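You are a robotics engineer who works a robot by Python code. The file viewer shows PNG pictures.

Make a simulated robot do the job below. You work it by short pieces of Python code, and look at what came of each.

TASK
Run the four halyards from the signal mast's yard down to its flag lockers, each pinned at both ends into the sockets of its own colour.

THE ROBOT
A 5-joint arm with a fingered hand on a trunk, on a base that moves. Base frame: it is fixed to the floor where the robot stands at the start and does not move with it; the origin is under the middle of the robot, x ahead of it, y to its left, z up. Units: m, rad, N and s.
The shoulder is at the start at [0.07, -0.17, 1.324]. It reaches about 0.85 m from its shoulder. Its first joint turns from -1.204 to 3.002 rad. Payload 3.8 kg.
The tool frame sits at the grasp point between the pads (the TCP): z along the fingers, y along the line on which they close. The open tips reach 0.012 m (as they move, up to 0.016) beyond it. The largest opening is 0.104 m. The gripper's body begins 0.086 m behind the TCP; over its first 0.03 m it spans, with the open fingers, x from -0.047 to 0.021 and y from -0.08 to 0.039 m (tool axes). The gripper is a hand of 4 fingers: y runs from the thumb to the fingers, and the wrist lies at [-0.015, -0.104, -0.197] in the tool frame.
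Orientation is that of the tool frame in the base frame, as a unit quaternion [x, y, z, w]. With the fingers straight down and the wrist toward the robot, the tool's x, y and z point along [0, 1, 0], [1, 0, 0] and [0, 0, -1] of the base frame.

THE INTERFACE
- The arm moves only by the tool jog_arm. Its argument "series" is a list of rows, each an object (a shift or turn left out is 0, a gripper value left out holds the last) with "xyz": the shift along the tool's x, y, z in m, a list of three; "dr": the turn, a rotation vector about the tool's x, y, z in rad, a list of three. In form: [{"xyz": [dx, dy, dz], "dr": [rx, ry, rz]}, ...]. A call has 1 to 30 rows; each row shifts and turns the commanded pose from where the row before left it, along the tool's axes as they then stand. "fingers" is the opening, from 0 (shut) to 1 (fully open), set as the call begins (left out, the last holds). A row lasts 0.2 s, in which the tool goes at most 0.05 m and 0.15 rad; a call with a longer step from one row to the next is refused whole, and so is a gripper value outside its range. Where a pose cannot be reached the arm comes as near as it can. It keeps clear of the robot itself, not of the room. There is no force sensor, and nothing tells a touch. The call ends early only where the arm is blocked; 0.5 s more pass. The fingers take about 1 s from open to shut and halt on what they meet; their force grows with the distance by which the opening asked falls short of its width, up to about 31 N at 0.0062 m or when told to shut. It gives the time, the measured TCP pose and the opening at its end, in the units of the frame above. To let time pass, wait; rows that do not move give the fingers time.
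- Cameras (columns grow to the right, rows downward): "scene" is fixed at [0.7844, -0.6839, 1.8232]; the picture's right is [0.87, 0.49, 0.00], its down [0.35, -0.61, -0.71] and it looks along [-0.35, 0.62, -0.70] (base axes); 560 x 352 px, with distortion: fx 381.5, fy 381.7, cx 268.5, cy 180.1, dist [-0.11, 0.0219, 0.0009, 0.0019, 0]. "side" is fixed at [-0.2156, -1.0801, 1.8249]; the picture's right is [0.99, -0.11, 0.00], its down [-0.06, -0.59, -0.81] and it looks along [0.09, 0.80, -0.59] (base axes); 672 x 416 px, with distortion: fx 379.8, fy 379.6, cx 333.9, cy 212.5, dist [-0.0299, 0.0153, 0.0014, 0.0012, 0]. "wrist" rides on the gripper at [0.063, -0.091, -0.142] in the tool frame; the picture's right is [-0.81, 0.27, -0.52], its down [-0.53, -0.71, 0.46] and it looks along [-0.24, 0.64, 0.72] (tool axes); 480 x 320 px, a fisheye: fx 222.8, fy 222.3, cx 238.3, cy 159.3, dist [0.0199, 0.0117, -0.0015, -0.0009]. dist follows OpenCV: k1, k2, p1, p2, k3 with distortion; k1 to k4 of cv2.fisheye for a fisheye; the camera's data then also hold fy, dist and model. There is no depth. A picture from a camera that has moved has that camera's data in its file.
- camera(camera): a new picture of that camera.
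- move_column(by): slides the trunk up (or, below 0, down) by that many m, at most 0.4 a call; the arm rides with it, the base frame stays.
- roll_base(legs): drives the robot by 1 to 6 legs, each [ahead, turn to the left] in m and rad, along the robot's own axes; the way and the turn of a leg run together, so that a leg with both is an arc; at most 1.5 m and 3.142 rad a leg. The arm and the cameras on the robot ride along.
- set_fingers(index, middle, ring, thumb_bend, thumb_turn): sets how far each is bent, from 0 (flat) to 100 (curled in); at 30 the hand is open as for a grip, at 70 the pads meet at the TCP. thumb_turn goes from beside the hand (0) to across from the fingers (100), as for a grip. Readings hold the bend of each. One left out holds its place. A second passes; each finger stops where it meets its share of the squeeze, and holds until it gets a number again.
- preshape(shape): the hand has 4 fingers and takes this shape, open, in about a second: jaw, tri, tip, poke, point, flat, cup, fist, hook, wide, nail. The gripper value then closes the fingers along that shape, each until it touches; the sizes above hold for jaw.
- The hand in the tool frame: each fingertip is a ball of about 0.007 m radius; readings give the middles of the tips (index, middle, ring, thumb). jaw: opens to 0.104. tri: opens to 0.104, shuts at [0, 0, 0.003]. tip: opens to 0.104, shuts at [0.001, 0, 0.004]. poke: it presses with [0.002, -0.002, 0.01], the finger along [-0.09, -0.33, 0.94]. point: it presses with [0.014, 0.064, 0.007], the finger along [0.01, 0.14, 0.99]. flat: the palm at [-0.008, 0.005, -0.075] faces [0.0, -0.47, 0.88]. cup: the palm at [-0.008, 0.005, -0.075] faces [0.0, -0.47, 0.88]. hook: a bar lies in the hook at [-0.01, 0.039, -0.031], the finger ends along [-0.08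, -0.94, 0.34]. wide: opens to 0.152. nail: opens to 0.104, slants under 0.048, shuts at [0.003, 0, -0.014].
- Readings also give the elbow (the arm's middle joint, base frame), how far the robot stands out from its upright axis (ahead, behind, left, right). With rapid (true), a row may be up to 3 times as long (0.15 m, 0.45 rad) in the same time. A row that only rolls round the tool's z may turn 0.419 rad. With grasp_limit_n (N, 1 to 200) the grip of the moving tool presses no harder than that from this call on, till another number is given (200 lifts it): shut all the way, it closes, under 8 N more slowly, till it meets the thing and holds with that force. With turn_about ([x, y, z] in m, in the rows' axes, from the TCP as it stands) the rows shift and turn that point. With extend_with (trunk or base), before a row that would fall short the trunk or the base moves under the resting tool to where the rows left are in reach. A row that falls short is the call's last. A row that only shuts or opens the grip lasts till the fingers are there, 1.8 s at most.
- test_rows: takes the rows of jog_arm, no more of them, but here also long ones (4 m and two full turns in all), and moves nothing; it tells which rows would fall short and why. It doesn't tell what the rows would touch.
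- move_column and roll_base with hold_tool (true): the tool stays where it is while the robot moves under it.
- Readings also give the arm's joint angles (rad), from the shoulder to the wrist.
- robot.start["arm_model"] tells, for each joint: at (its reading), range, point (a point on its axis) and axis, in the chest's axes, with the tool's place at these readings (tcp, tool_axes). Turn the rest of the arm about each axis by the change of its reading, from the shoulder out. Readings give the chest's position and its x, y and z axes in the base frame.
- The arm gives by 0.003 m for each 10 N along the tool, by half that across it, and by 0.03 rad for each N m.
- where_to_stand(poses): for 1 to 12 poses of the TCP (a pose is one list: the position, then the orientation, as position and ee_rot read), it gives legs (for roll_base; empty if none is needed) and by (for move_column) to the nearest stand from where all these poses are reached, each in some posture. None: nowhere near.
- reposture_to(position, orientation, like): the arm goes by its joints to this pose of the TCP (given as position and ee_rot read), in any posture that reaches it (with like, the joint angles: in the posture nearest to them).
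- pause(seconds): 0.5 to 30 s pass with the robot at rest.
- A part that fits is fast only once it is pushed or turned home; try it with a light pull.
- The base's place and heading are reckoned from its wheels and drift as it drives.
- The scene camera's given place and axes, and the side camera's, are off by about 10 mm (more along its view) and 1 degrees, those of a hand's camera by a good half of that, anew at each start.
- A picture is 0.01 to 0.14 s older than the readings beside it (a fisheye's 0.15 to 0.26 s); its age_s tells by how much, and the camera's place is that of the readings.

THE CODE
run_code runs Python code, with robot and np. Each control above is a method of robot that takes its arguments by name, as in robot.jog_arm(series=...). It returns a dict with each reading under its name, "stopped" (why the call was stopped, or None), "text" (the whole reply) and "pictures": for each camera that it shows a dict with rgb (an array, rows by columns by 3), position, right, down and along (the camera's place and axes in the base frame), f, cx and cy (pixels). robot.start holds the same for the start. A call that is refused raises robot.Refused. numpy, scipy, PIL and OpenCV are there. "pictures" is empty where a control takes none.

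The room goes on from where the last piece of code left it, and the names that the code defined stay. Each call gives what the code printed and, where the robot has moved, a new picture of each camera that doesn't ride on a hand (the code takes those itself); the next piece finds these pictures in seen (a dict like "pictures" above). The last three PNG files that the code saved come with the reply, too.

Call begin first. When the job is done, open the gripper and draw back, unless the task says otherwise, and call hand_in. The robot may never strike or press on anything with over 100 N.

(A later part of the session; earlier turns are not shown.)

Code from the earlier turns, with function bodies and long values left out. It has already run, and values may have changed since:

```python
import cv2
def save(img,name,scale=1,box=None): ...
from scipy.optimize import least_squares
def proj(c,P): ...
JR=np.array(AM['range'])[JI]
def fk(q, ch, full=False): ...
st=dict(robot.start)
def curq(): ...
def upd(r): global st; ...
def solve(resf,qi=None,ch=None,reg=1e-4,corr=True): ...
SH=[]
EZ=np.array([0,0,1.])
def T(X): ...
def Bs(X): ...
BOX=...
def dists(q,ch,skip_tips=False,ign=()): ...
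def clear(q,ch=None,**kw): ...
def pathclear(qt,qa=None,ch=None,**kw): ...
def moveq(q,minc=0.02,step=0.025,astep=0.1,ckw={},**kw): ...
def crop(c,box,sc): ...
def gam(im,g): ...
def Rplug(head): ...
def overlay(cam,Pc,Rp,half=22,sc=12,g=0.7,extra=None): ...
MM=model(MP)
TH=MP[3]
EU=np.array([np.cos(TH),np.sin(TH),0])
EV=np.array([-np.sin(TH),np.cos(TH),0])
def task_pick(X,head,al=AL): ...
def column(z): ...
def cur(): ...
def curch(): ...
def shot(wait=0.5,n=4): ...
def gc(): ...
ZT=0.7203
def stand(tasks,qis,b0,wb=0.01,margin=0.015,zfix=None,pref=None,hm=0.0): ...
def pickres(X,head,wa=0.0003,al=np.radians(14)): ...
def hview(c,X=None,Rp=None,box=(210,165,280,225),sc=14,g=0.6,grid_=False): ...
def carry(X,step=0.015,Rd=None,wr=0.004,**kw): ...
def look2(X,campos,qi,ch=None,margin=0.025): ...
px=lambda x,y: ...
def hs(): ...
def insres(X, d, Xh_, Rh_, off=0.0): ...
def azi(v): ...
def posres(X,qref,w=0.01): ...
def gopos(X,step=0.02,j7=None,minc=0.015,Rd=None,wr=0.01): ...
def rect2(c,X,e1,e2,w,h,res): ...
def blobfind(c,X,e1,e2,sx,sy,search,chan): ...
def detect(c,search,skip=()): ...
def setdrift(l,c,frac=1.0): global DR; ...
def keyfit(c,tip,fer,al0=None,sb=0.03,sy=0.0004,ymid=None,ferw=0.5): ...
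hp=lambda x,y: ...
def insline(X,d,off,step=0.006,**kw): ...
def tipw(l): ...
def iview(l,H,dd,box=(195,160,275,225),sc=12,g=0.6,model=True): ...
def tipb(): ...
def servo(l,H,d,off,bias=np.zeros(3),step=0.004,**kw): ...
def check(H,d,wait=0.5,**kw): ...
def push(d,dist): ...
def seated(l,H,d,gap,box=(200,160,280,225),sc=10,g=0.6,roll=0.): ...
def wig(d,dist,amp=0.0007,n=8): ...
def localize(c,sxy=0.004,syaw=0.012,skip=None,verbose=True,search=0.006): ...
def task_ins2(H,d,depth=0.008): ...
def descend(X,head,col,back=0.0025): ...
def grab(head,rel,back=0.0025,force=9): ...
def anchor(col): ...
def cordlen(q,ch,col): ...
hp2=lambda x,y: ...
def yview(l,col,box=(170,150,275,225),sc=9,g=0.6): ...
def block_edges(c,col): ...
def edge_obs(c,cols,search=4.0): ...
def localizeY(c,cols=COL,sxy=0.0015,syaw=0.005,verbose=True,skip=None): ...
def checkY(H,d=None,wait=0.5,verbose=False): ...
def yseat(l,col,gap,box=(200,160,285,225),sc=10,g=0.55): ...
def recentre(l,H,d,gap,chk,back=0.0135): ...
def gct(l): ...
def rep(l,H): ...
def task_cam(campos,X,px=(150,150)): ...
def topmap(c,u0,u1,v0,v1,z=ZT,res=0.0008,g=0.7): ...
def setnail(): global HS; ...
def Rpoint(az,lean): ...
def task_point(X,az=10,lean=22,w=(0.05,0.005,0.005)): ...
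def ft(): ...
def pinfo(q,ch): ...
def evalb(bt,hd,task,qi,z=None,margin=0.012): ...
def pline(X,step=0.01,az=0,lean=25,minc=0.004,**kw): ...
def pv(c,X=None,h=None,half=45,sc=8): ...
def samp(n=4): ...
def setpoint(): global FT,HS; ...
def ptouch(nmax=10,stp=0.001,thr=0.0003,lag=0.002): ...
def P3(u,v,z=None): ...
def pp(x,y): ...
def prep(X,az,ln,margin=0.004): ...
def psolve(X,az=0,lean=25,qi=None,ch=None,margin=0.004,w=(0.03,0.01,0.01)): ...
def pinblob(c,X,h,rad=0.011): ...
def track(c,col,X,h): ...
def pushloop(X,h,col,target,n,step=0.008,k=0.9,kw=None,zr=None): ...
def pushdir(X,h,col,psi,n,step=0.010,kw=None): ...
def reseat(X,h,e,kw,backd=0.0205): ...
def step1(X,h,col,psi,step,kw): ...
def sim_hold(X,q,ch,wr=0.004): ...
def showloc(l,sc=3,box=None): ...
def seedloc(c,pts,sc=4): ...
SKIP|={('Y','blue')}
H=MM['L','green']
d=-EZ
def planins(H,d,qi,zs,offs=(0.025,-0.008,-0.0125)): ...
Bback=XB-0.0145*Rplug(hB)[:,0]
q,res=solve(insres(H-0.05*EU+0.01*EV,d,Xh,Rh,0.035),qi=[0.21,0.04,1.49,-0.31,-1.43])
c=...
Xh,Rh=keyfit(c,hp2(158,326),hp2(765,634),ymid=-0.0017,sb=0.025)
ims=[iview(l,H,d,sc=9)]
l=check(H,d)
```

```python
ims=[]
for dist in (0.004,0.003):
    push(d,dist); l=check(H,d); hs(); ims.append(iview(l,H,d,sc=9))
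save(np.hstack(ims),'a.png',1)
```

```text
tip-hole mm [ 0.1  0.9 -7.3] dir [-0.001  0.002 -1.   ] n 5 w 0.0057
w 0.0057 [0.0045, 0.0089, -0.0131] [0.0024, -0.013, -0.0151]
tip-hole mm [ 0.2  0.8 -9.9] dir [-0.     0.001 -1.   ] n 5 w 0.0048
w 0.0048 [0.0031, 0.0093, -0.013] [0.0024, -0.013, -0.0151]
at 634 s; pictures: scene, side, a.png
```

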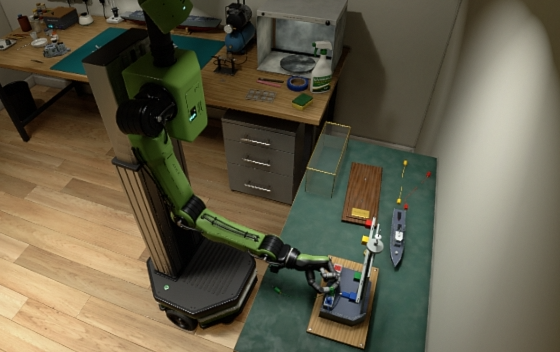

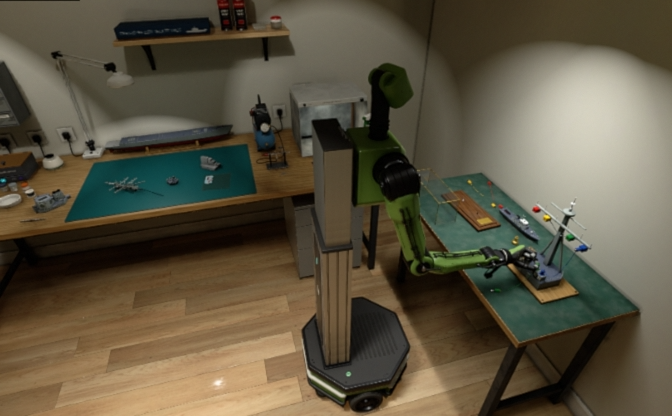

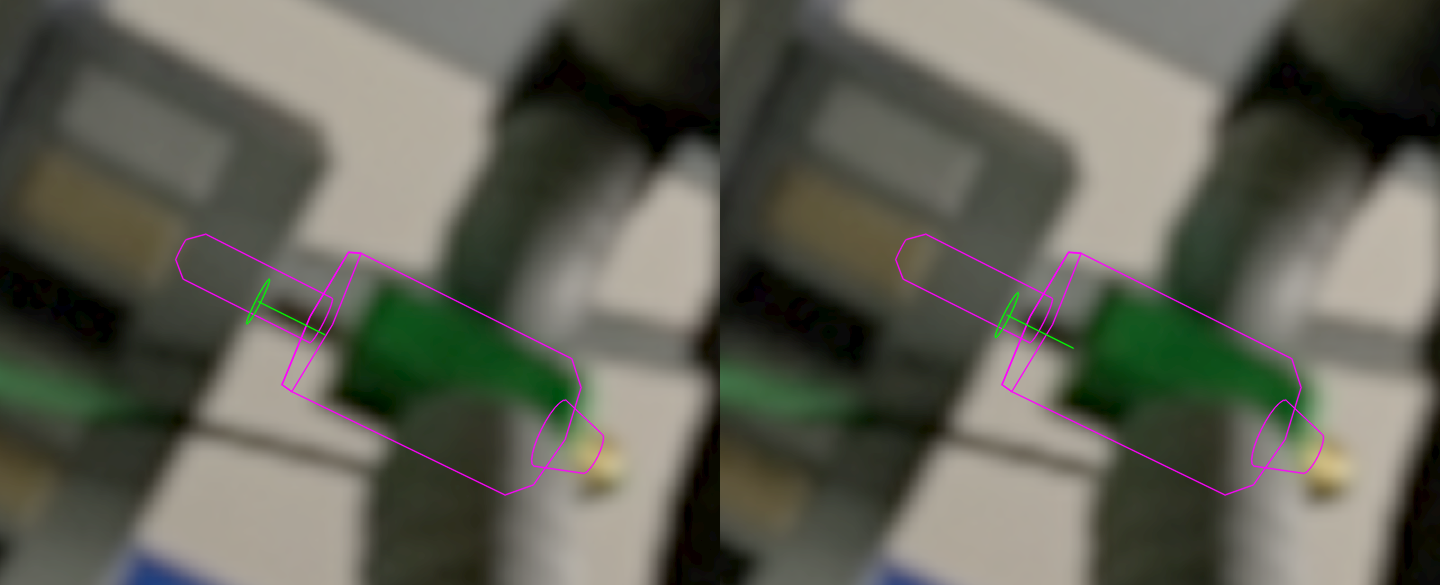

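```python
SKIP|={('L','green')}
def mv(dv,step=0.004,**kw): return insline(tipb()+dv,cur()[1]@Rh[:,0],0,step,**kw)
rep(l,H)
upd(robot.jog_arm(series=[{}],fingers=0.24)); l=check(H,d); ims=[seated(l,H,d,0.005,sc=8)]
g=gct(l)-H; mv((0.045-g[2])*EZ,0.005); l=check(H,d); rep(l,H); ims.append(seated(l,H,d,0.005,box=(170,145,250,210),sc=8))
save(np.hstack(ims),'a.png',1); save(gam(l['rgb'],0.6),'c.png',3)
```

```text
GC-hole mm [-2.9  5.  16.6] tool [-15.5   1.4  -8.3]
tip-hole mm [  0.1   0.7 -10.6] dir [-0.003  0.001 -1.   ] n 5 w 0.0243
tip-hole mm [-0.2  0.5 18.9] dir [-0.002  0.001 -1.   ] n 7 w 0.0243
GC-hole mm [-3.3  4.6 45.4] tool [-43.7   0.1 -13.4]
at 638 s; pictures: scene, side, a.png, c.png
```

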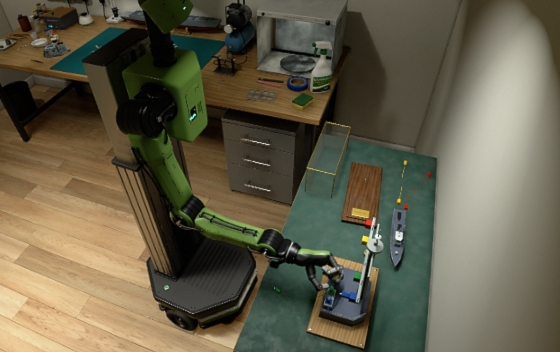

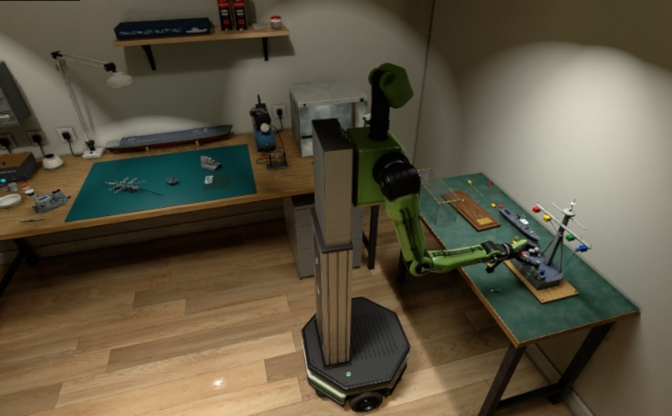

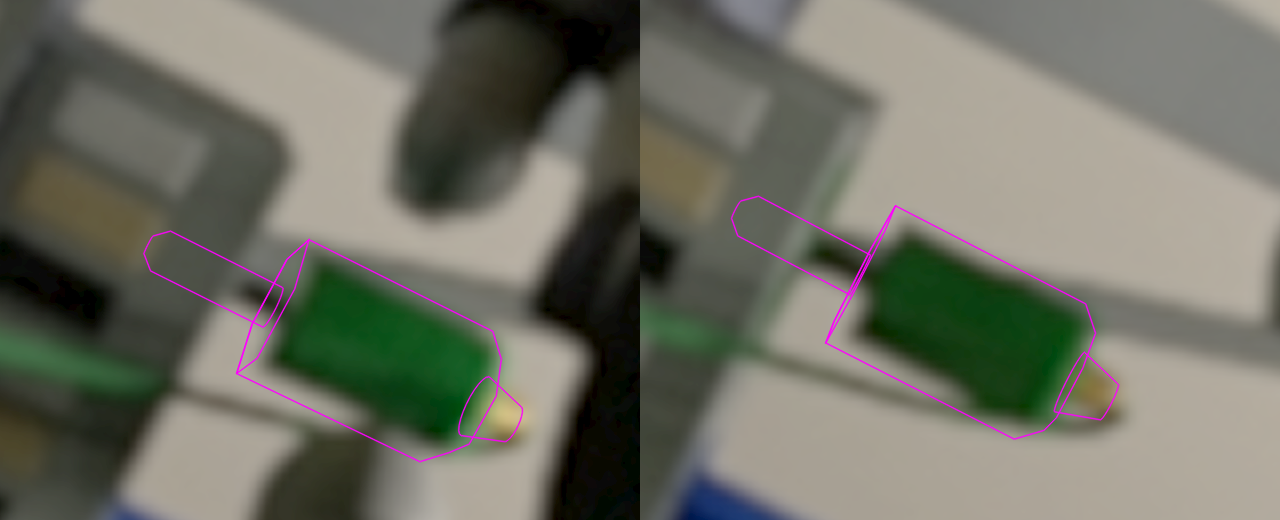

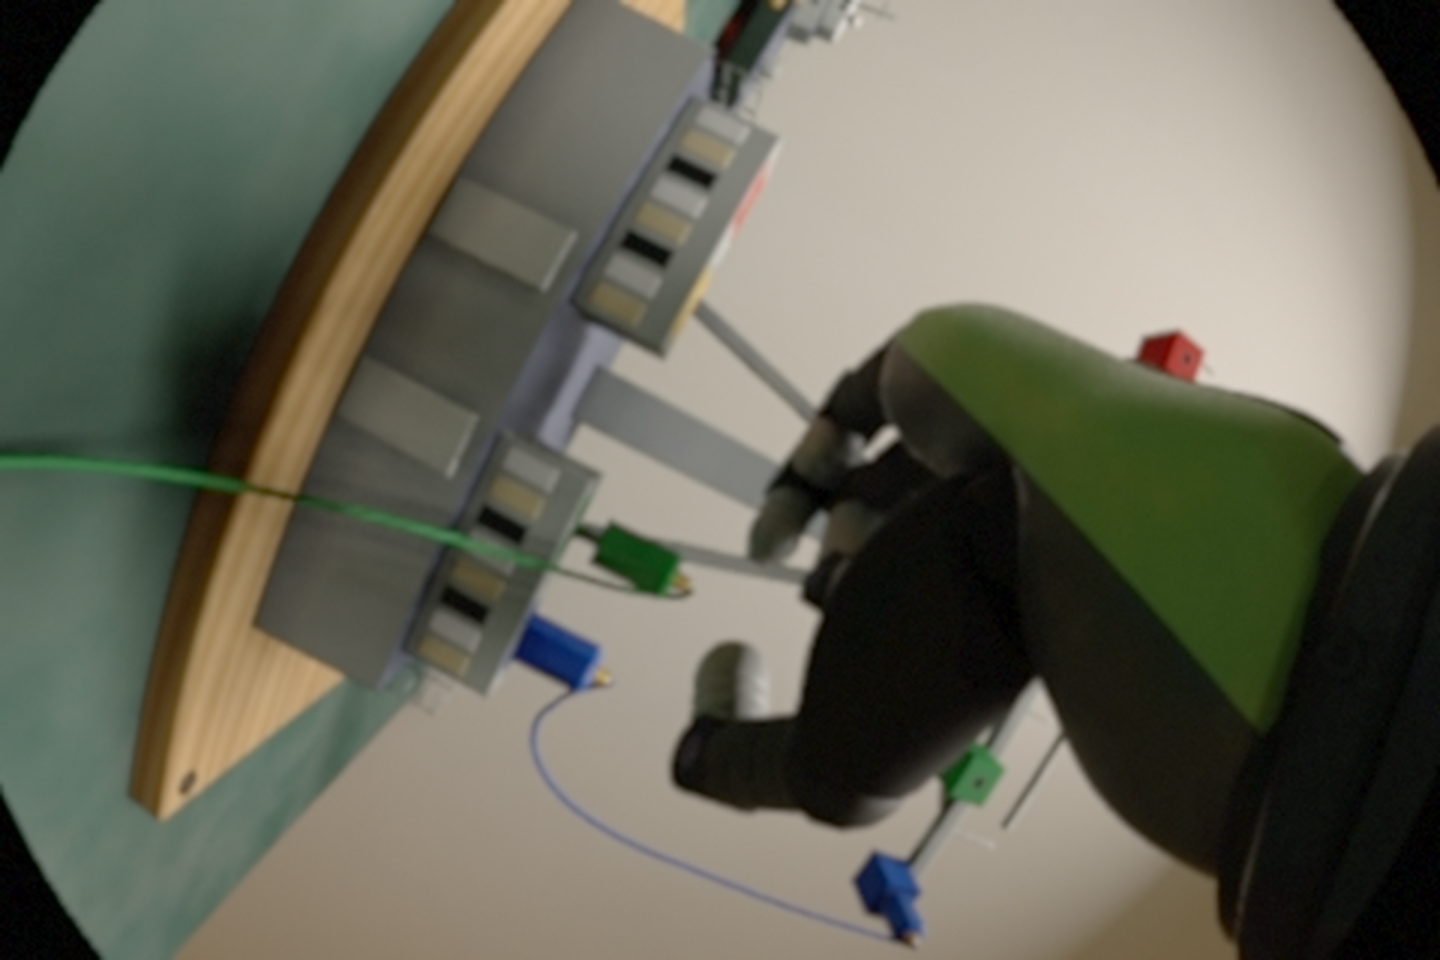

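```python
upd(robot.jog_arm(series=[{}],fingers=0.0,grasp_limit_n=8)); hs(); l=check(H,d)
l=recentre(l,H,d,0.005,check,back=0.036); rep(l,H)
BX=(185,150,275,220); ims=[seated(l,H,d,0.0,box=BX,sc=6)]
for dist in (0.005,0.003):
    push(d,dist); l=check(H,d); rep(l,H); hs(); ims.append(seated(l,H,d,0.0,box=BX,sc=6))
save(np.hstack(ims),'a.png',1)
```

```text
w 0.0002 [0.0039, 0.0041, -0.0129] [0.003, -0.0083, -0.015]
tip-hole mm [-0.3  0.4 18.7] dir [-0.002  0.001 -1.   ] n 7 w 0.0002
recentre [ 3.2 -1.1  6.2]
tip-hole mm [ 2.4 -3.6 14.8] dir [-0.003  0.    -1.   ] n 7 w 0.0002
recentre [ 0.2 -0.   0.9]
tip-hole mm [ 2.7 -4.5 13.9] dir [-0.003  0.    -1.   ] n 6 w 0.0002
left [-0.6  0.5 -0.1]
GC-hole mm [-0.3 -0.4 40.4] tool [-39.8  -1.5  -7. ]
tip-hole mm [ 3.7 -4.5  9.9] dir [ 0.001  0.    -1.   ] n 6 w 0.0002
GC-hole mm [ 0.7 -0.3 36.4] tool [-36.   -0.6  -5.6]
w 0.0002 [0.0039, 0.0029, -0.0137] [0.0017, -0.0073, -0.0148]
tip-hole mm [ 3.7 -4.3  7.9] dir [ 0.002  0.    -1.   ] n 6 w 0.0002
GC-hole mm [ 0.6 -0.1 34.4] tool [-34.   -0.5  -5.4]
w 0.0002 [0.0045, 0.0022, -0.0139] [0.0015, -0.0052, -0.0156]
at 646 s; pictures: scene, side, a.png
```

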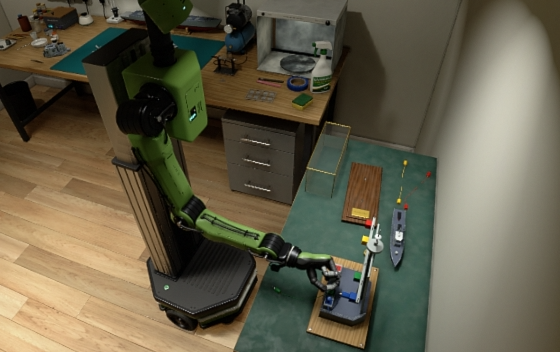

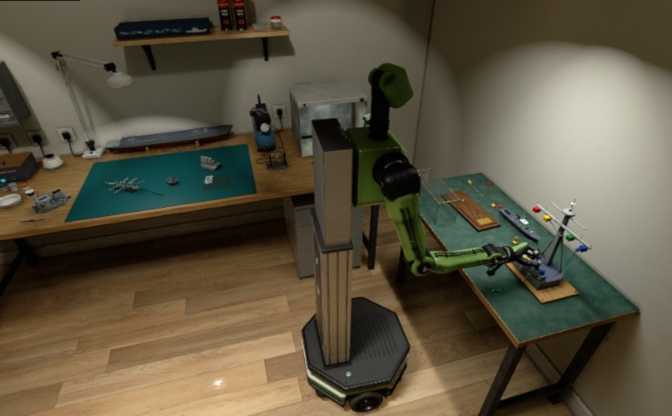

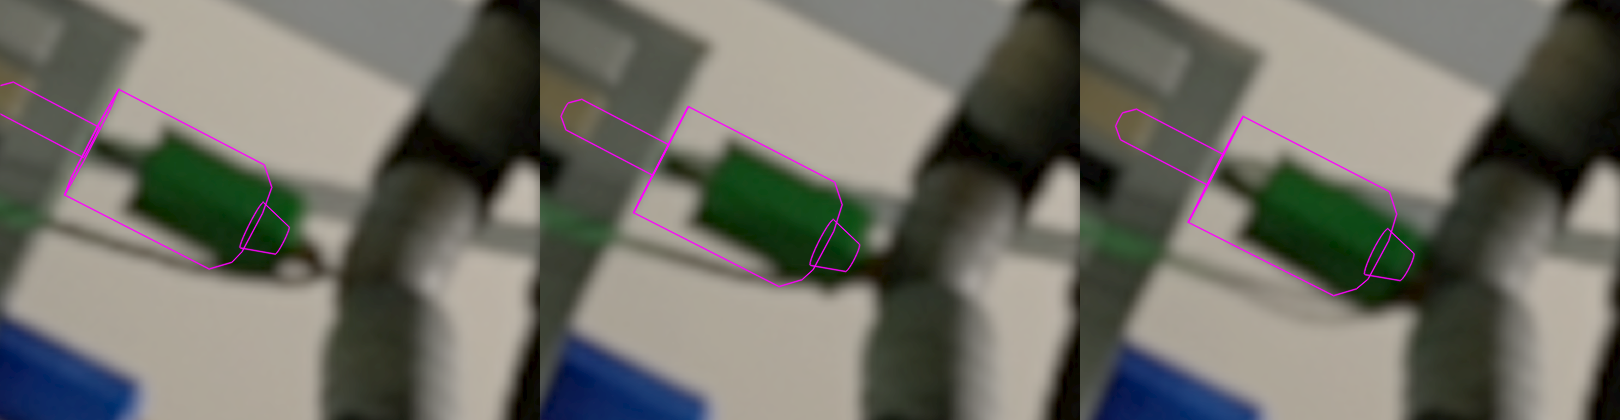

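```python
ims=[]
for dist in (0.003,0.003,0.003):
    push(d,dist); l=check(H,d); rep(l,H); hs(); ims.append(seated(l,H,d,0.0,box=BX,sc=6))
    if (gct(l)-H)[2]<0.0295: break
save(np.hstack(ims),'a.png',1)
```

```text
tip-hole mm [ 4.3 -4.   6.2] dir [ 0.005  0.    -1.   ] n 6 w 0.0002
GC-hole mm [ 1.1  0.1 32.7] tool [-32.3   0.2  -4.9]
w 0.0002 [0.0033, 0.0032, -0.0136] [0.0015, -0.0052, -0.0156]
tip-hole mm [ 4.1 -4.5  4.8] dir [ 0.007  0.001 -1.   ] n 6 w 0.0002
GC-hole mm [ 0.8 -0.4 31.2] tool [-31.   -0.3  -4.3]
w 0.0002 [0.0033, 0.0032, -0.0136] [0.0005, -0.0053, -0.0156]
tip-hole mm [ 4.  -4.1  1.1] dir [ 0.005  0.001 -1.   ] n 6 w 0.0002
GC-hole mm [ 0.9  0.  27.6] tool [-27.3   0.   -4. ]
w 0.0002 [0.0033, 0.0032, -0.0136] [0.0005, -0.0053, -0.0156]
at 653 s; pictures: scene, side, a.png
```

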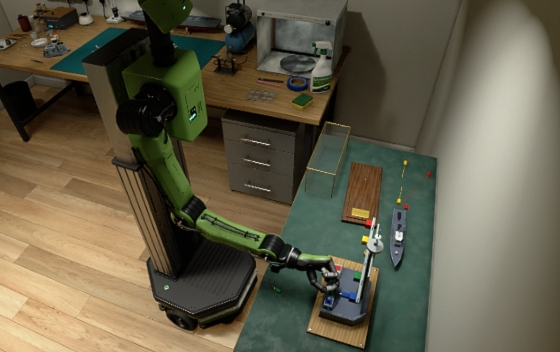

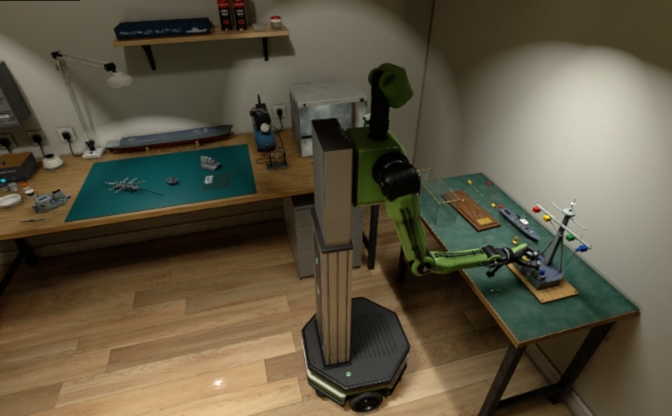

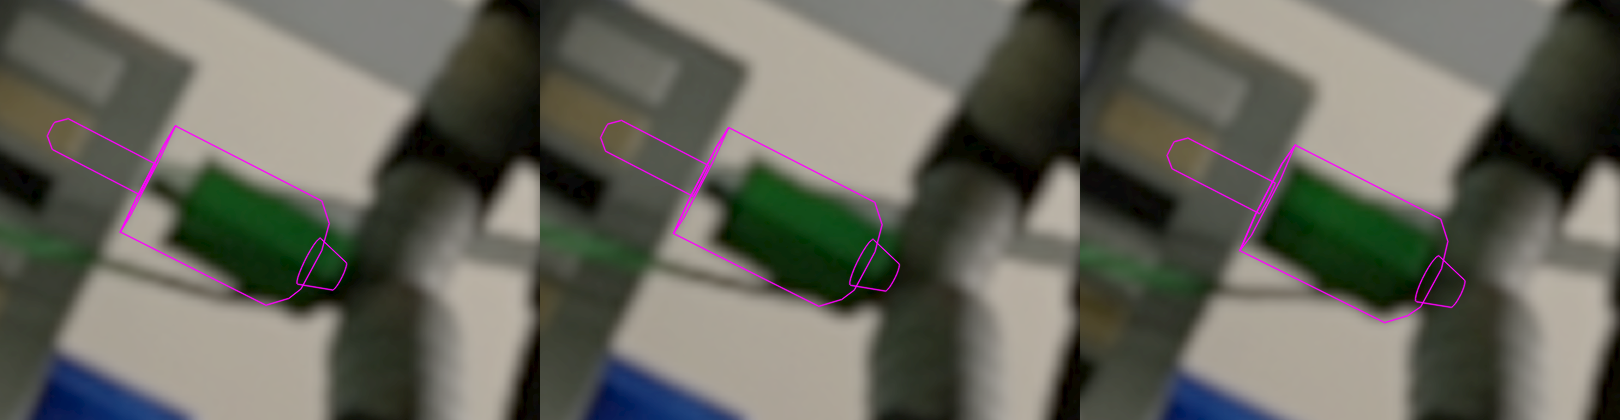

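```python
push(d,0.0025); l=check(H,d); rep(l,H); ims=[seated(l,H,d,0.0,box=BX,sc=8)]
mv(0.016*EZ,0.004); upd(robot.jog_arm(series=[{}],fingers=0.1)); l=check(H,d); rep(l,H); ims.append(gam(crop(l,(160,160,250,230),8),0.6))
save(np.hstack(ims),'a.png',1); save(gam(l['rgb'],0.6),'c.png',3)
```

```text
tip-hole mm [ 4.4 -3.8  0.5] dir [ 0.008  0.001 -1.   ] n 5 w 0.0002
GC-hole mm [ 1.1  0.4 27. ] tool [-26.7   0.5  -3.9]
  line off [0.0012 0.0004 0.0049]
tip-hole mm [ 3.5 -4.5 10.5] dir [-0.001 -0.    -1.   ] n 6 w 0.0111
GC-hole mm [ 0.5 -0.4 37. ] tool [-36.5  -0.8  -5.7]
at 657 s; pictures: scene, side, a.png, c.png
```

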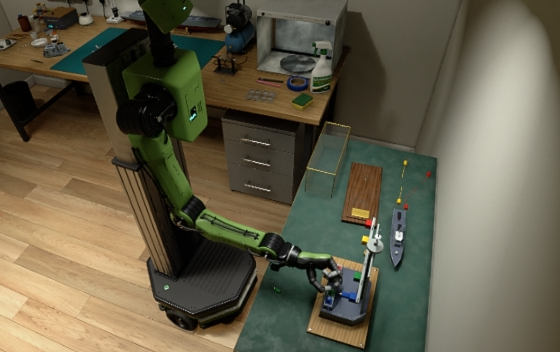

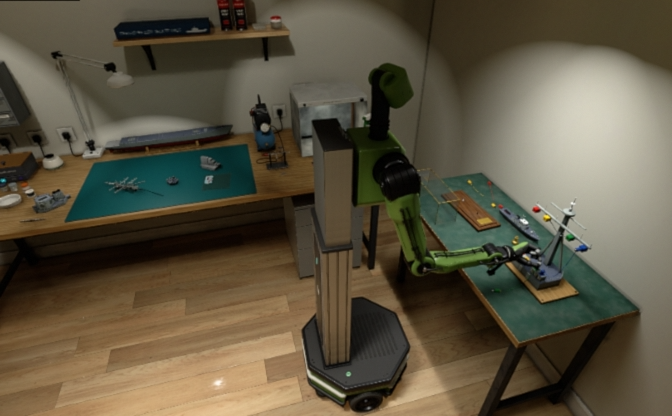

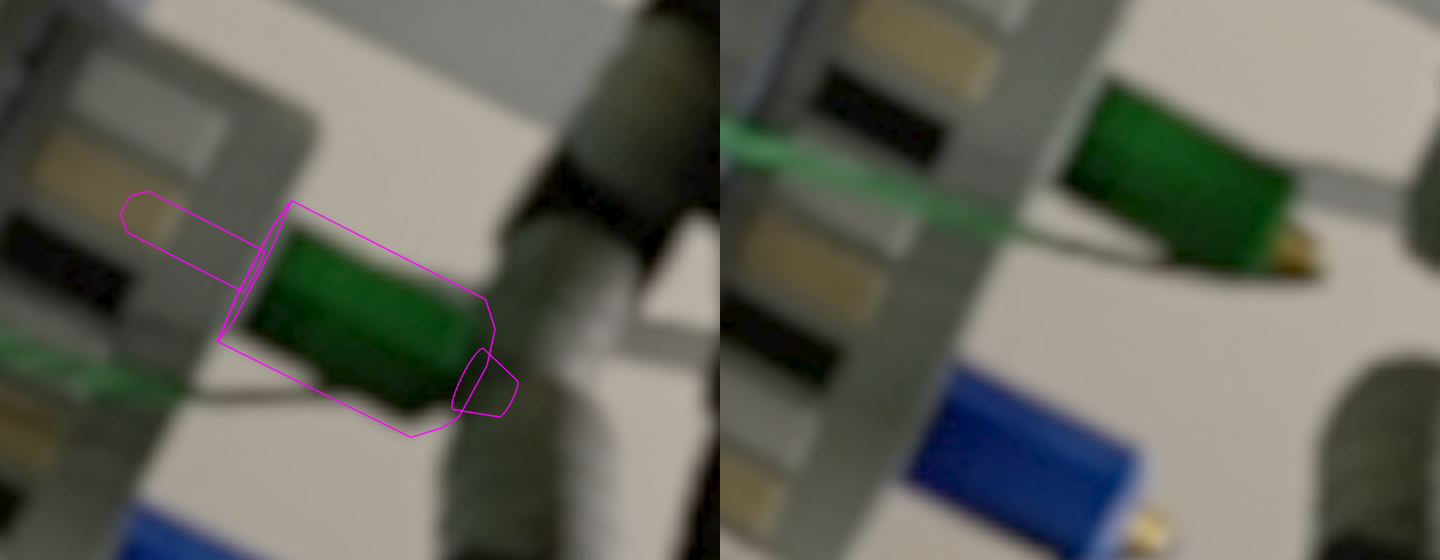

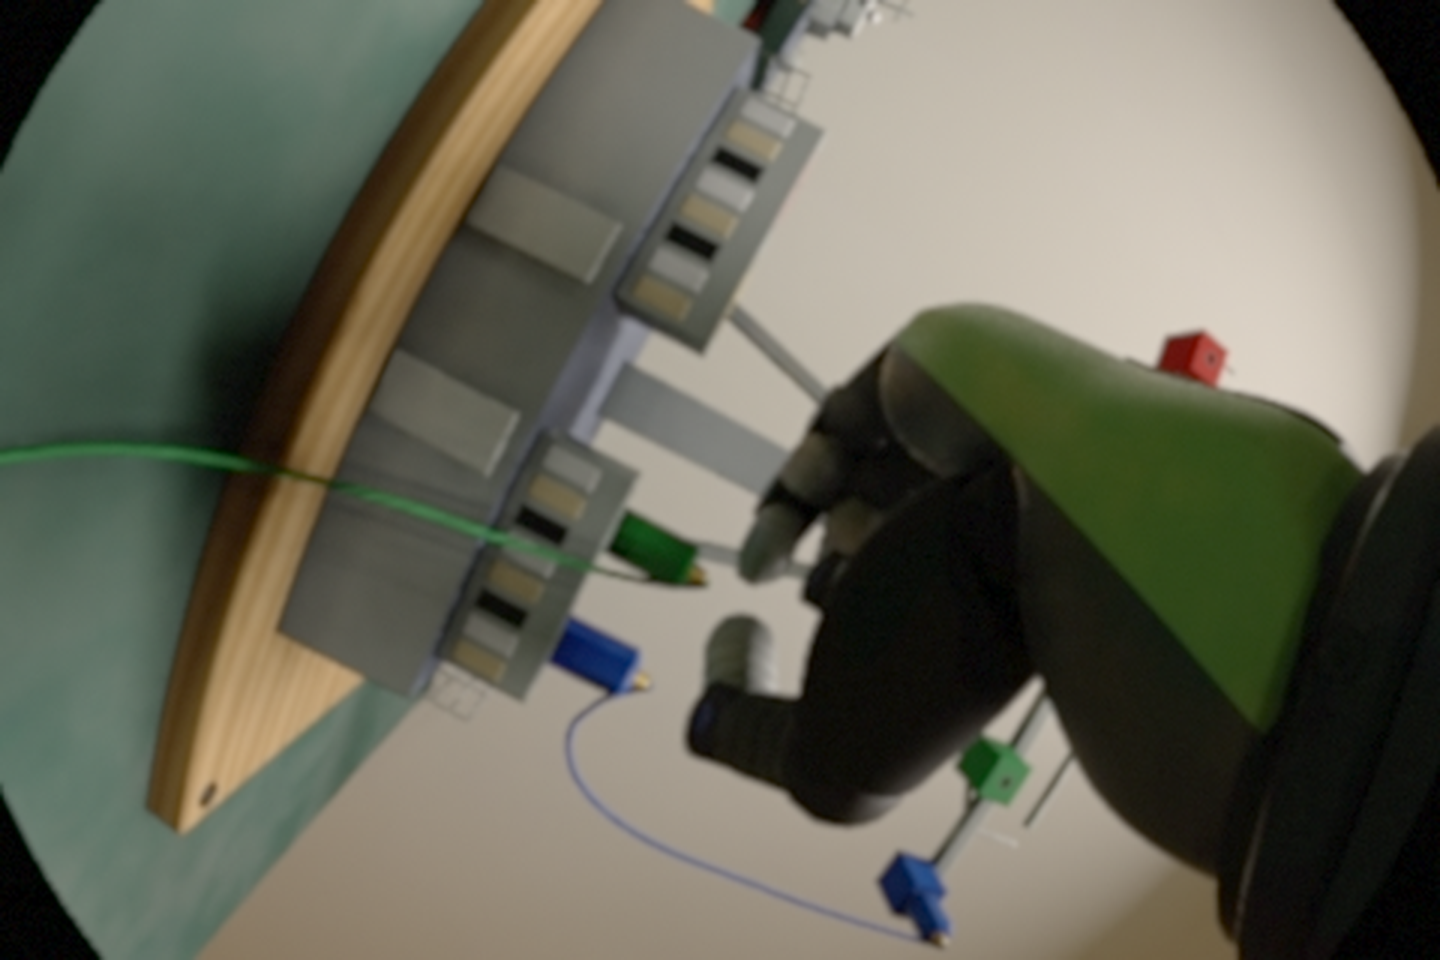

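```python
c=shot(0,8); l=localize(c,0.002,0.005); print('cam',T(l['position']))
ims=[]
for col in ('green','blue'):
    Hh=MM['L',col]; v=Hh-l['position']; v[2]=0; v/=np.linalg.norm(v); e1=np.cross(v,EZ)
    im,uv=rect2(l,Hh+0.012*EZ,e1,-EZ,0.03,0.044,0.00006); im=gam(im,0.6)
    for z in range(0,31,5):
        y=int((0.034-z/1000)/0.00006); cv2.line(im,(0,y),(25,y),(255,0,255),1); cv2.putText(im,str(z),(28,y+4),0,0.5,(255,0,255),1)
    ims.append(im)
save(np.hstack(ims),'a.png',1)
```

```text
loc [-0.0021  0.0005 -0.0012  0.0022 -0.0002  0.0003] sd [0.0003 0.0004 0.0003] Yr:0.1 Yg:0.1 F0:0.3 F1:0.1 F2:0.2 F3:1.1
cam [ 0.4849 -0.1924  0.7946]
at 657 s; pictures: a.png
```

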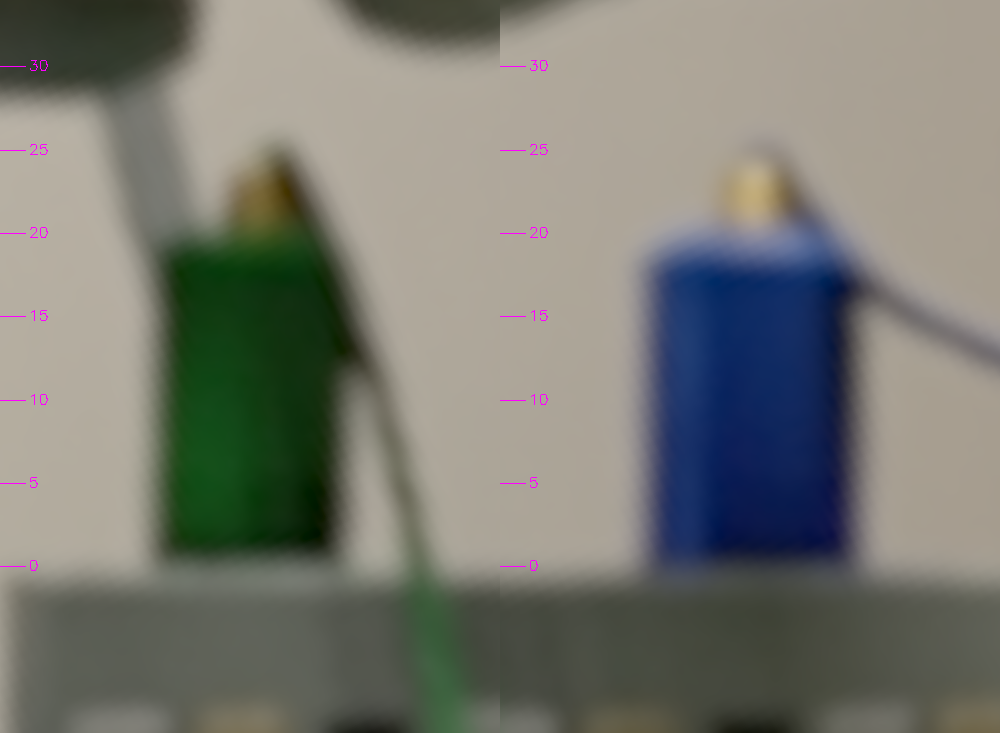

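```python
BOX['p_lgreen']=(np.array([0.63,-0.226,0.79]),np.array([0.645,-0.211,0.82]))
mv(0.012*EZ,0.006); mv(-0.04*EU+0.02*EZ+0.01*EV,0.015)
q,res=solve(pickres(Bs([0.50,-0.25,0.86]),TH+np.radians(65)),qi=[0.1,0.15,1.9,-1.2,0.6]); print(q,pathclear(q))
moveq(q,minc=0.02,step=0.04,astep=0.14)
c=shot(); l=localize(c,0.002,0.005)
XB,hB,h2,dd=track(l,'green',Bs([0.475,-0.23,ZT+0.006]),TH+np.radians(105)); print('B',T(XB),np.degrees([hB-TH,h2-TH]),dd)
save(overlay(l,XB,Rplug(hB),40,8,g=0.6),'a.png',1); save(gam(c['rgb'],0.6),'c.png',3)
```

```text
[ 0.2053  0.2527  1.9493 -1.5591  0.3896] (np.float64(0.0329), 2, 'p_lgreen')
loc [ 0.0004 -0.0002 -0.0029 -0.0001 -0.0003 -0.0005] sd [0.0007 0.0008 0.0006] Lr:0.1 Ly:0.0 S0:0.2 S1:0.1 S2:0.2 S3:0.2 F0:0.1 F1:0.0 F2:0.2 F3:0.1
B [ 0.4752 -0.2279  0.7263] [157.5531 157.1331] 0.016938381629639274
at 664 s; pictures: scene, side, a.png, c.png
```

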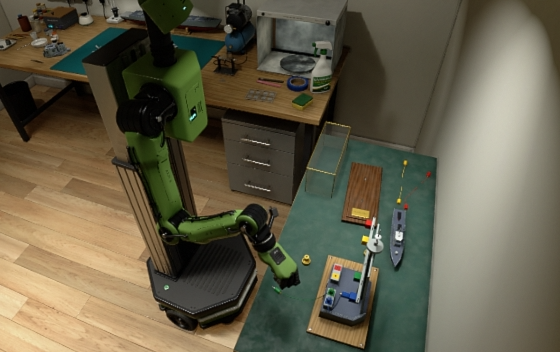

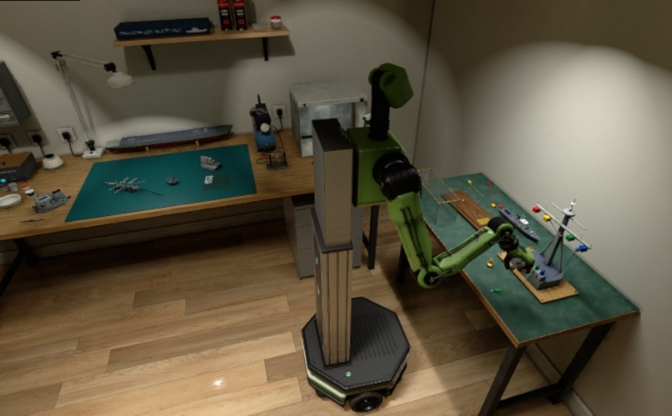

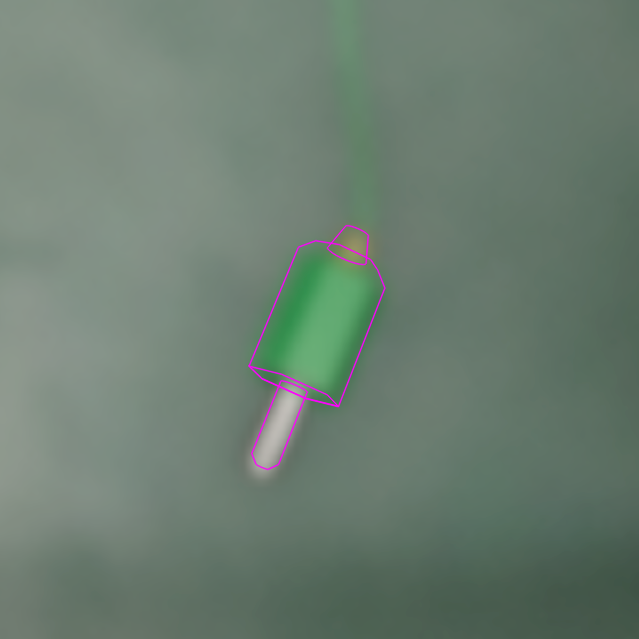

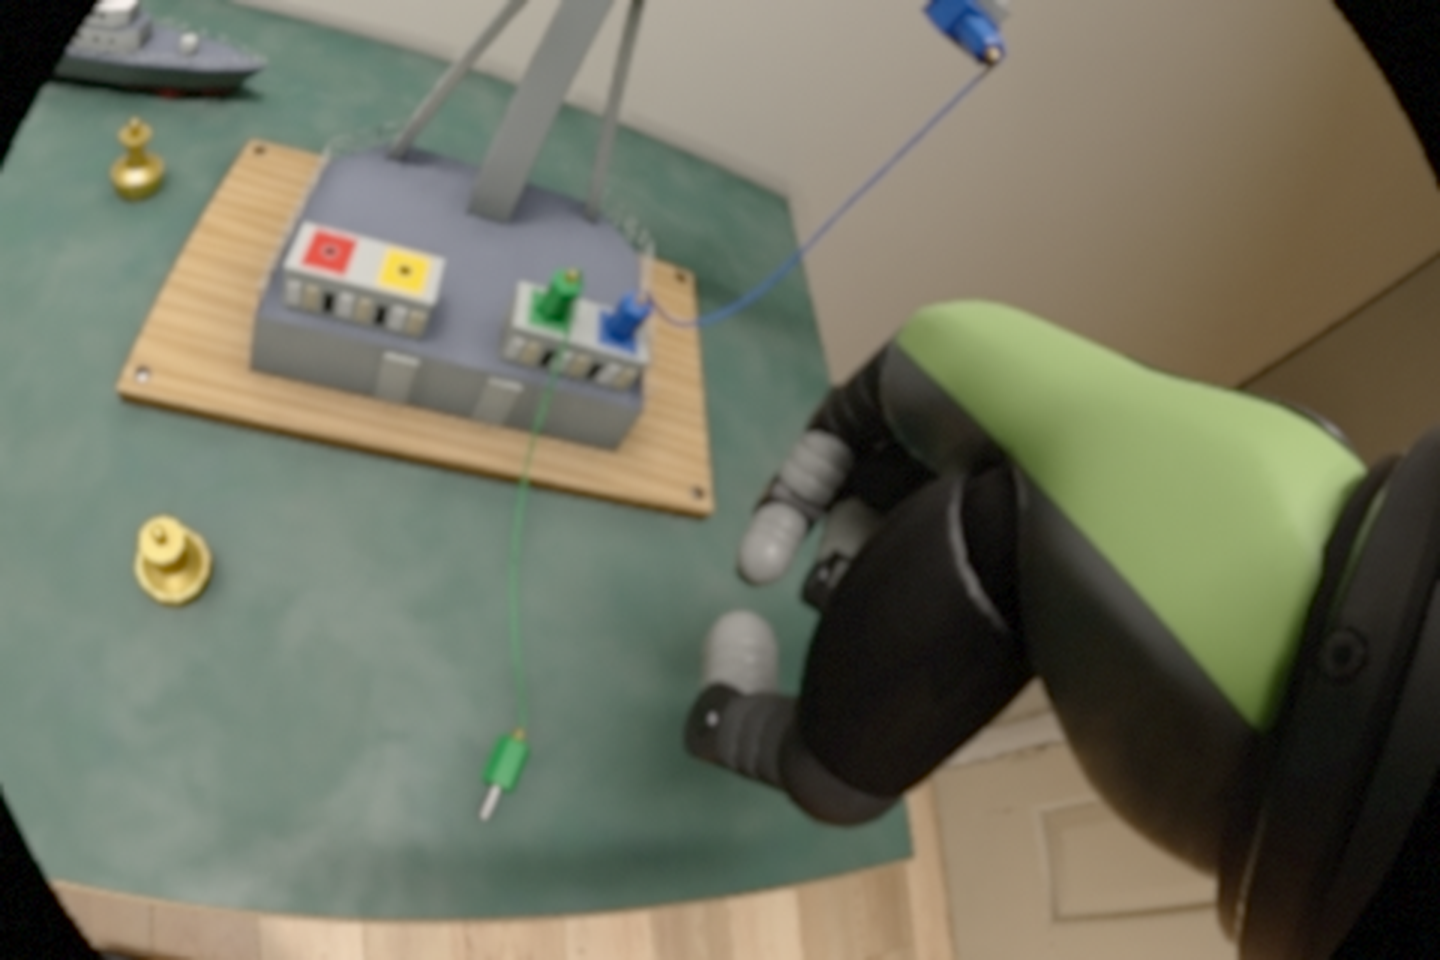

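```python
HY=MM['Y','green']
for az in (100,110,120,135,157):
    print(az); b,o=stand([task_pick(Bs([0.485,-0.215,ZT+0.006]),TH+np.radians(az),np.radians(14)),task_ins2(HY,EU)],[[0.1,0.1,1.6,-0.8,0.5],[0.58,0.28,1.13,-1.56,2.38]],np.array([0.05,-0.457,0.9]),zfix=1.35)
    print('   ins clear',clear(*o[1],skip_tips=True))
```

```text
100
base [-0.0116 -0.3682  0.8154] table [-0.0723 -0.3613] 37.2
  q [ 0.1425  0.1198  1.1507 -0.6189  0.5814] z 1.334 res 0.0 body clear 0.021 11 table
  q [ 0.8645  0.285   0.7997 -1.6002  2.1149] z 1.353 res 0.0 body clear 0.022 15 mast
   ins clear (np.float64(-0.0032), 1, 'p_yblue')
110
base [ 0.0317 -0.451   0.8964] table [-0.0433 -0.45  ] 41.8
  q [ 0.2258  0.0495  0.9933 -0.5367  0.4694] z 1.348 res 0.0 body clear 0.021 11 table
  q [ 0.8477  0.2322  0.8242 -1.6001  2.2421] z 1.36 res 0.0 body clear 0.022 9 p_yblue
   ins clear (np.float64(-0.0033), 1, 'p_yblue')
120
base [ 0.1365 -0.4334  1.0469] table [ 0.063 -0.45 ] 50.5
  q [ 0.0881  0.0453  0.7998 -0.2046  0.4542] z 1.436 res 0.0006 body clear 0.021 11 table
  q [ 0.4228  0.2599  1.1811 -1.631   2.4438] z 1.47 res 0.0001 body clear 0.015 15 mast
   ins clear (np.float64(-0.0031), 1, 'p_yblue')
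135
base [ 0.137  -0.4338  0.8974] table [ 0.0634 -0.4505] 41.9
  q [ 0.1495 -0.12    2.2295 -1.735   0.0436] z 1.05 res 0.0099 body clear 0.022 11 table
  q [ 0.466   0.1387  1.2284 -1.6011  2.3592] z 1.447 res 0.0 body clear 0.019 9 p_yblue
   ins clear (np.float64(-0.0032), 1, 'p_yblue')
157
base [ 0.1376 -0.4342  0.9147] table [ 0.0639 -0.451 ] 42.9
  q [ 0.2313 -0.12    2.1751 -1.8679 -0.2626] z 1.05 res 0.0256 body clear 0.026 11 table
  q [ 0.4597  0.1519  1.2236 -1.6011  2.3701] z 1.45 res 0.0 body clear 0.02 9 p_yblue
   ins clear (np.float64(-0.0033), 1, 'p_yblue')
at 664 s; pictures: none, as the robot has not moved
```

```python
def yinfo(q,ch):
    p,R=fk(q,ch); sd,ks=dists(q,ch)
    print('  q',q.round(2),'z',round(ch[2],2),'y',T(R[:,1]).round(2),'z',T(R[:,2]).round(2),[(i,ks[sd[i].argmin()],round(float(sd[i].min()),3)) for i in range(2,len(sd)) if sd[i].min()<0.012])
def evalins(bt,hd,H,d,qi,depth=0.008,z=None):
    b=np.r_[Bs([bt[0],bt[1],0])[:2],TH+np.radians(hd)]; task=task_ins2(H,d,depth)
    def f(x):
        ch=np.array([b[0],b[1],x[5] if z is None else z,b[2]]); q=x[:5]
        return np.r_[3*task(*fk(q,ch)),0.05*min(q[2]-0.7,0),0.05*max(abs(q[3])-1.8,0),0.05*min(q[1]+0.1,0),0.003*(x[5]-1.38)]
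    s=least_squares(f,np.r_[qi,1.38],bounds=(np.r_[JR[:,0]+.03,1.05],np.r_[JR[:,1]-.03,1.47]))
    ch=np.array([b[0],b[1],s.x[5] if z is None else z,b[2]]); return s.x[:5],ch,np.abs(task(*fk(s.x[:5],ch))).max()
for bt in ((-0.04,-0.45),(0.05,-0.45),(0.0,-0.3),(0.05,-0.6),(0.05,-0.15),(0.1,-0.7)):
    for hd in (10,25,42,60,75):
        q,ch,e=evalins(bt,hd,HY,EU,[0.58,0.28,1.13,-1.56,2.38])
        if e<0.001: print(bt,hd,end=''); yinfo(q,ch)
```

```text
(-0.04, -0.45) 25  q [ 1.01 -0.05  0.7  -1.52  2.17] z 1.31 y [ 0.   -0.72 -0.69] z [ 0.19  0.68 -0.71] [(3, 'p_yblue', -0.002), (5, 'p_yblue', -0.006)]
(-0.04, -0.45) 42  q [ 0.83  0.23  0.79 -1.55  2.25] z 1.38 y [ 0.   -0.84 -0.54] z [ 0.19  0.53 -0.83] [(3, 'p_yblue', -0.003), (5, 'p_yblue', 0.004)]
(-0.04, -0.45) 60  q [ 0.69  0.52  0.87 -1.75  2.33] z 1.38 y [-0.   -0.96 -0.27] z [ 0.19  0.26 -0.95] [(3, 'p_yblue', 0.0), (15, 'mast', -0.01)]
(-0.04, -0.45) 75  q [ 0.59  0.73  0.7  -1.8   2.37] z 1.39 y [-0.   -1.    0.01] z [ 0.19 -0.01 -0.98] [(3, 'p_yblue', 0.012), (15, 'mast', -0.015), (16, 'mast', 0.003)]
(0.05, -0.45) 25  q [ 0.62 -0.1   0.88 -1.28  2.19] z 1.46 y [ 0.   -0.67 -0.74] z [ 0.19  0.73 -0.66] [(3, 'p_yblue', -0.001), (5, 'p_yblue', -0.01), (9, 'p_yblue', 0.009)]
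(0.05, -0.45) 42  q [ 0.53  0.16  1.34 -1.8   2.34] z 1.38 y [-0.   -0.83 -0.56] z [ 0.19  0.55 -0.81] [(3, 'p_yblue', -0.003), (5, 'p_yblue', 0.003)]
(0.05, -0.45) 60  q [ 0.42  0.41  1.16 -1.8   2.49] z 1.45 y [ 0.   -0.97 -0.26] z [ 0.19  0.26 -0.95] [(3, 'p_yblue', 0.0), (15, 'mast', -0.011)]
(0.05, -0.45) 75  q [ 0.37  0.58  0.9  -1.85  2.56] z 1.47 y [ 0.   -1.    0.06] z [ 0.19 -0.06 -0.98] [(15, 'mast', -0.009), (16, 'mast', 0.007)]
(0.0, -0.3) 10  q [ 0.78 -0.11  0.7  -1.3   1.94] z 1.44 y [ 0.   -0.72 -0.7 ] z [ 0.19  0.69 -0.7 ] [(3, 'p_yblue', -0.002), (5, 'p_yblue', -0.006), (9, 'p_yblue', 0.012)]
(0.0, -0.3) 25  q [ 0.62  0.13  1.2  -1.7   2.05] z 1.38 y [-0.   -0.82 -0.57] z [ 0.19  0.56 -0.81] [(3, 'p_yblue', -0.003), (5, 'p_yblue', 0.003)]
(0.0, -0.3) 42  q [ 0.46  0.4   1.27 -1.8   2.2 ] z 1.41 y [ 0.   -0.95 -0.33] z [ 0.19  0.32 -0.93] [(3, 'p_yblue', -0.002), (15, 'mast', -0.004)]
(0.0, -0.3) 60  q [ 0.29  0.61  1.09 -1.8   2.37] z 1.45 y [ 0.   -1.    0.01] z [ 0.19 -0.01 -0.98] [(3, 'p_yblue', 0.011), (15, 'mast', -0.016), (16, 'mast', 0.002)]
(0.0, -0.3) 75  q [ 0.19  0.73  0.8  -1.8   2.46] z 1.47 y [-0.   -0.95  0.31] z [ 0.19 -0.31 -0.93] [(15, 'top', -0.005), (16, 'top', 0.012)]
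(0.05, -0.6) 42  q [ 0.78 -0.02  0.89 -1.45  2.44] z 1.38 y [ 0.   -0.69 -0.73] z [ 0.19  0.71 -0.68] [(3, 'p_yblue', -0.001), (5, 'p_yblue', -0.009), (9, 'p_yblue', 0.01)]
(0.05, -0.6) 60  q [ 0.72  0.28  0.98 -1.73  2.54] z 1.38 y [-0.   -0.87 -0.49] z [ 0.19  0.48 -0.86] [(3, 'p_yblue', -0.003), (5, 'p_yblue', 0.007)]
(0.05, -0.6) 75  q [ 0.69  0.5   0.79 -1.8   2.58] z 1.4 y [-0.   -0.98 -0.22] z [ 0.19  0.22 -0.96] [(3, 'p_yblue', 0.002), (15, 'mast', -0.013), (16, 'mast', 0.01)]
(0.05, -0.15) 10  q [ 0.51  0.1   1.41 -1.77  1.82] z 1.38 y [-0.   -0.83 -0.56] z [ 0.19  0.55 -0.82] [(3, 'p_yblue', -0.003), (5, 'p_yblue', 0.003)]
(0.05, -0.15) 25  q [ 0.34  0.34  1.5  -1.8   1.99] z 1.41 y [ 0.   -0.93 -0.36] z [ 0.19  0.35 -0.92] [(3, 'p_yblue', -0.002), (15, 'mast', -0.0)]
(0.05, -0.15) 42  q [ 0.11  0.57  1.45 -1.8   2.24] z 1.45 y [ 0.   -1.   -0.07] z [ 0.19  0.07 -0.98] [(3, 'p_yblue', 0.008), (15, 'mast', -0.022), (16, 'mast', 0.001)]
(0.05, -0.15) 60  q [-0.09  0.71  1.27 -1.87  2.46] z 1.47 y [ 0.   -0.96  0.3 ] z [ 0.19 -0.29 -0.94] [(15, 'top', -0.003)]
(0.05, -0.15) 75  q [-0.2   0.74  0.97 -1.92  2.55] z 1.47 y [ 0.  -0.8  0.6] z [ 0.19 -0.59 -0.78] [(15, 'top', -0.016), (16, 'yard', 0.006)]
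(0.1, -0.7) 60  q [ 0.79  0.13  0.87 -1.53  2.65] z 1.38 y [ 0.   -0.76 -0.65] z [ 0.19  0.64 -0.74] [(3, 'p_yblue', -0.003), (5, 'p_yblue', -0.003)]
(0.1, -0.7) 75  q [ 0.8   0.37  0.78 -1.74  2.69] z 1.38 y [-0.   -0.92 -0.4 ] z [ 0.19  0.39 -0.9 ] [(3, 'p_yblue', -0.003), (15, 'mast', 0.006)]
at 664 s; pictures: none, as the robot has not moved
```

```python
moveq(solve(pickres(Bs([0.50,-0.25,0.93]),TH+np.radians(65)))[0],step=0.04); column(1.40)
MT=Bs([0.722,-0.189,1.05]); tops=[]
for cp in ((0.50,-0.06,1.10),(0.52,-0.33,1.12)):
    q,rel,uv,cl=look2(MT,Bs(cp),np.array([0.3,0.3,1.9,-0.9,0.3]),margin=0.05); print(q,T(rel),uv,cl,pathclear(q))
    moveq(q,minc=0.04,step=0.04,astep=0.14); c=shot(); tops.append(c)
ims=[]
for c in tops:
    uv=proj(c,MT)[0]; box=(uv[0]-70,uv[1]-70,uv[0]+70,uv[1]+70); print(box); ims.append(gam(crop(c,box,6),0.7)[:830,:830])
save(np.hstack(ims),'a.png',1)
```

```text
[ 0.2245 -0.1099  1.6843 -0.1977 -0.4827] [-0.222   0.1289  0.0501] [190.0146 275.0041] (np.float64(0.0679), 4, 'mast') (np.float64(0.0465), 2, 'mast')
[ 0.2769  0.5299  1.4994 -0.0303 -0.1068] [-0.2214 -0.1231  0.0572] [45.3577 41.3077] (np.float64(0.1666), 4, 'yard') (np.float64(0.0475), 1, 'mast')
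(np.float64(121.44463602677425), np.float64(211.375344047687), np.float64(261.4446360267742), np.float64(351.375344047687))
(np.float64(-29.53642500138116), np.float64(-28.770668475717244), np.float64(110.46357499861884), np.float64(111.22933152428276))
at 673 s; pictures: scene, side, a.png
```

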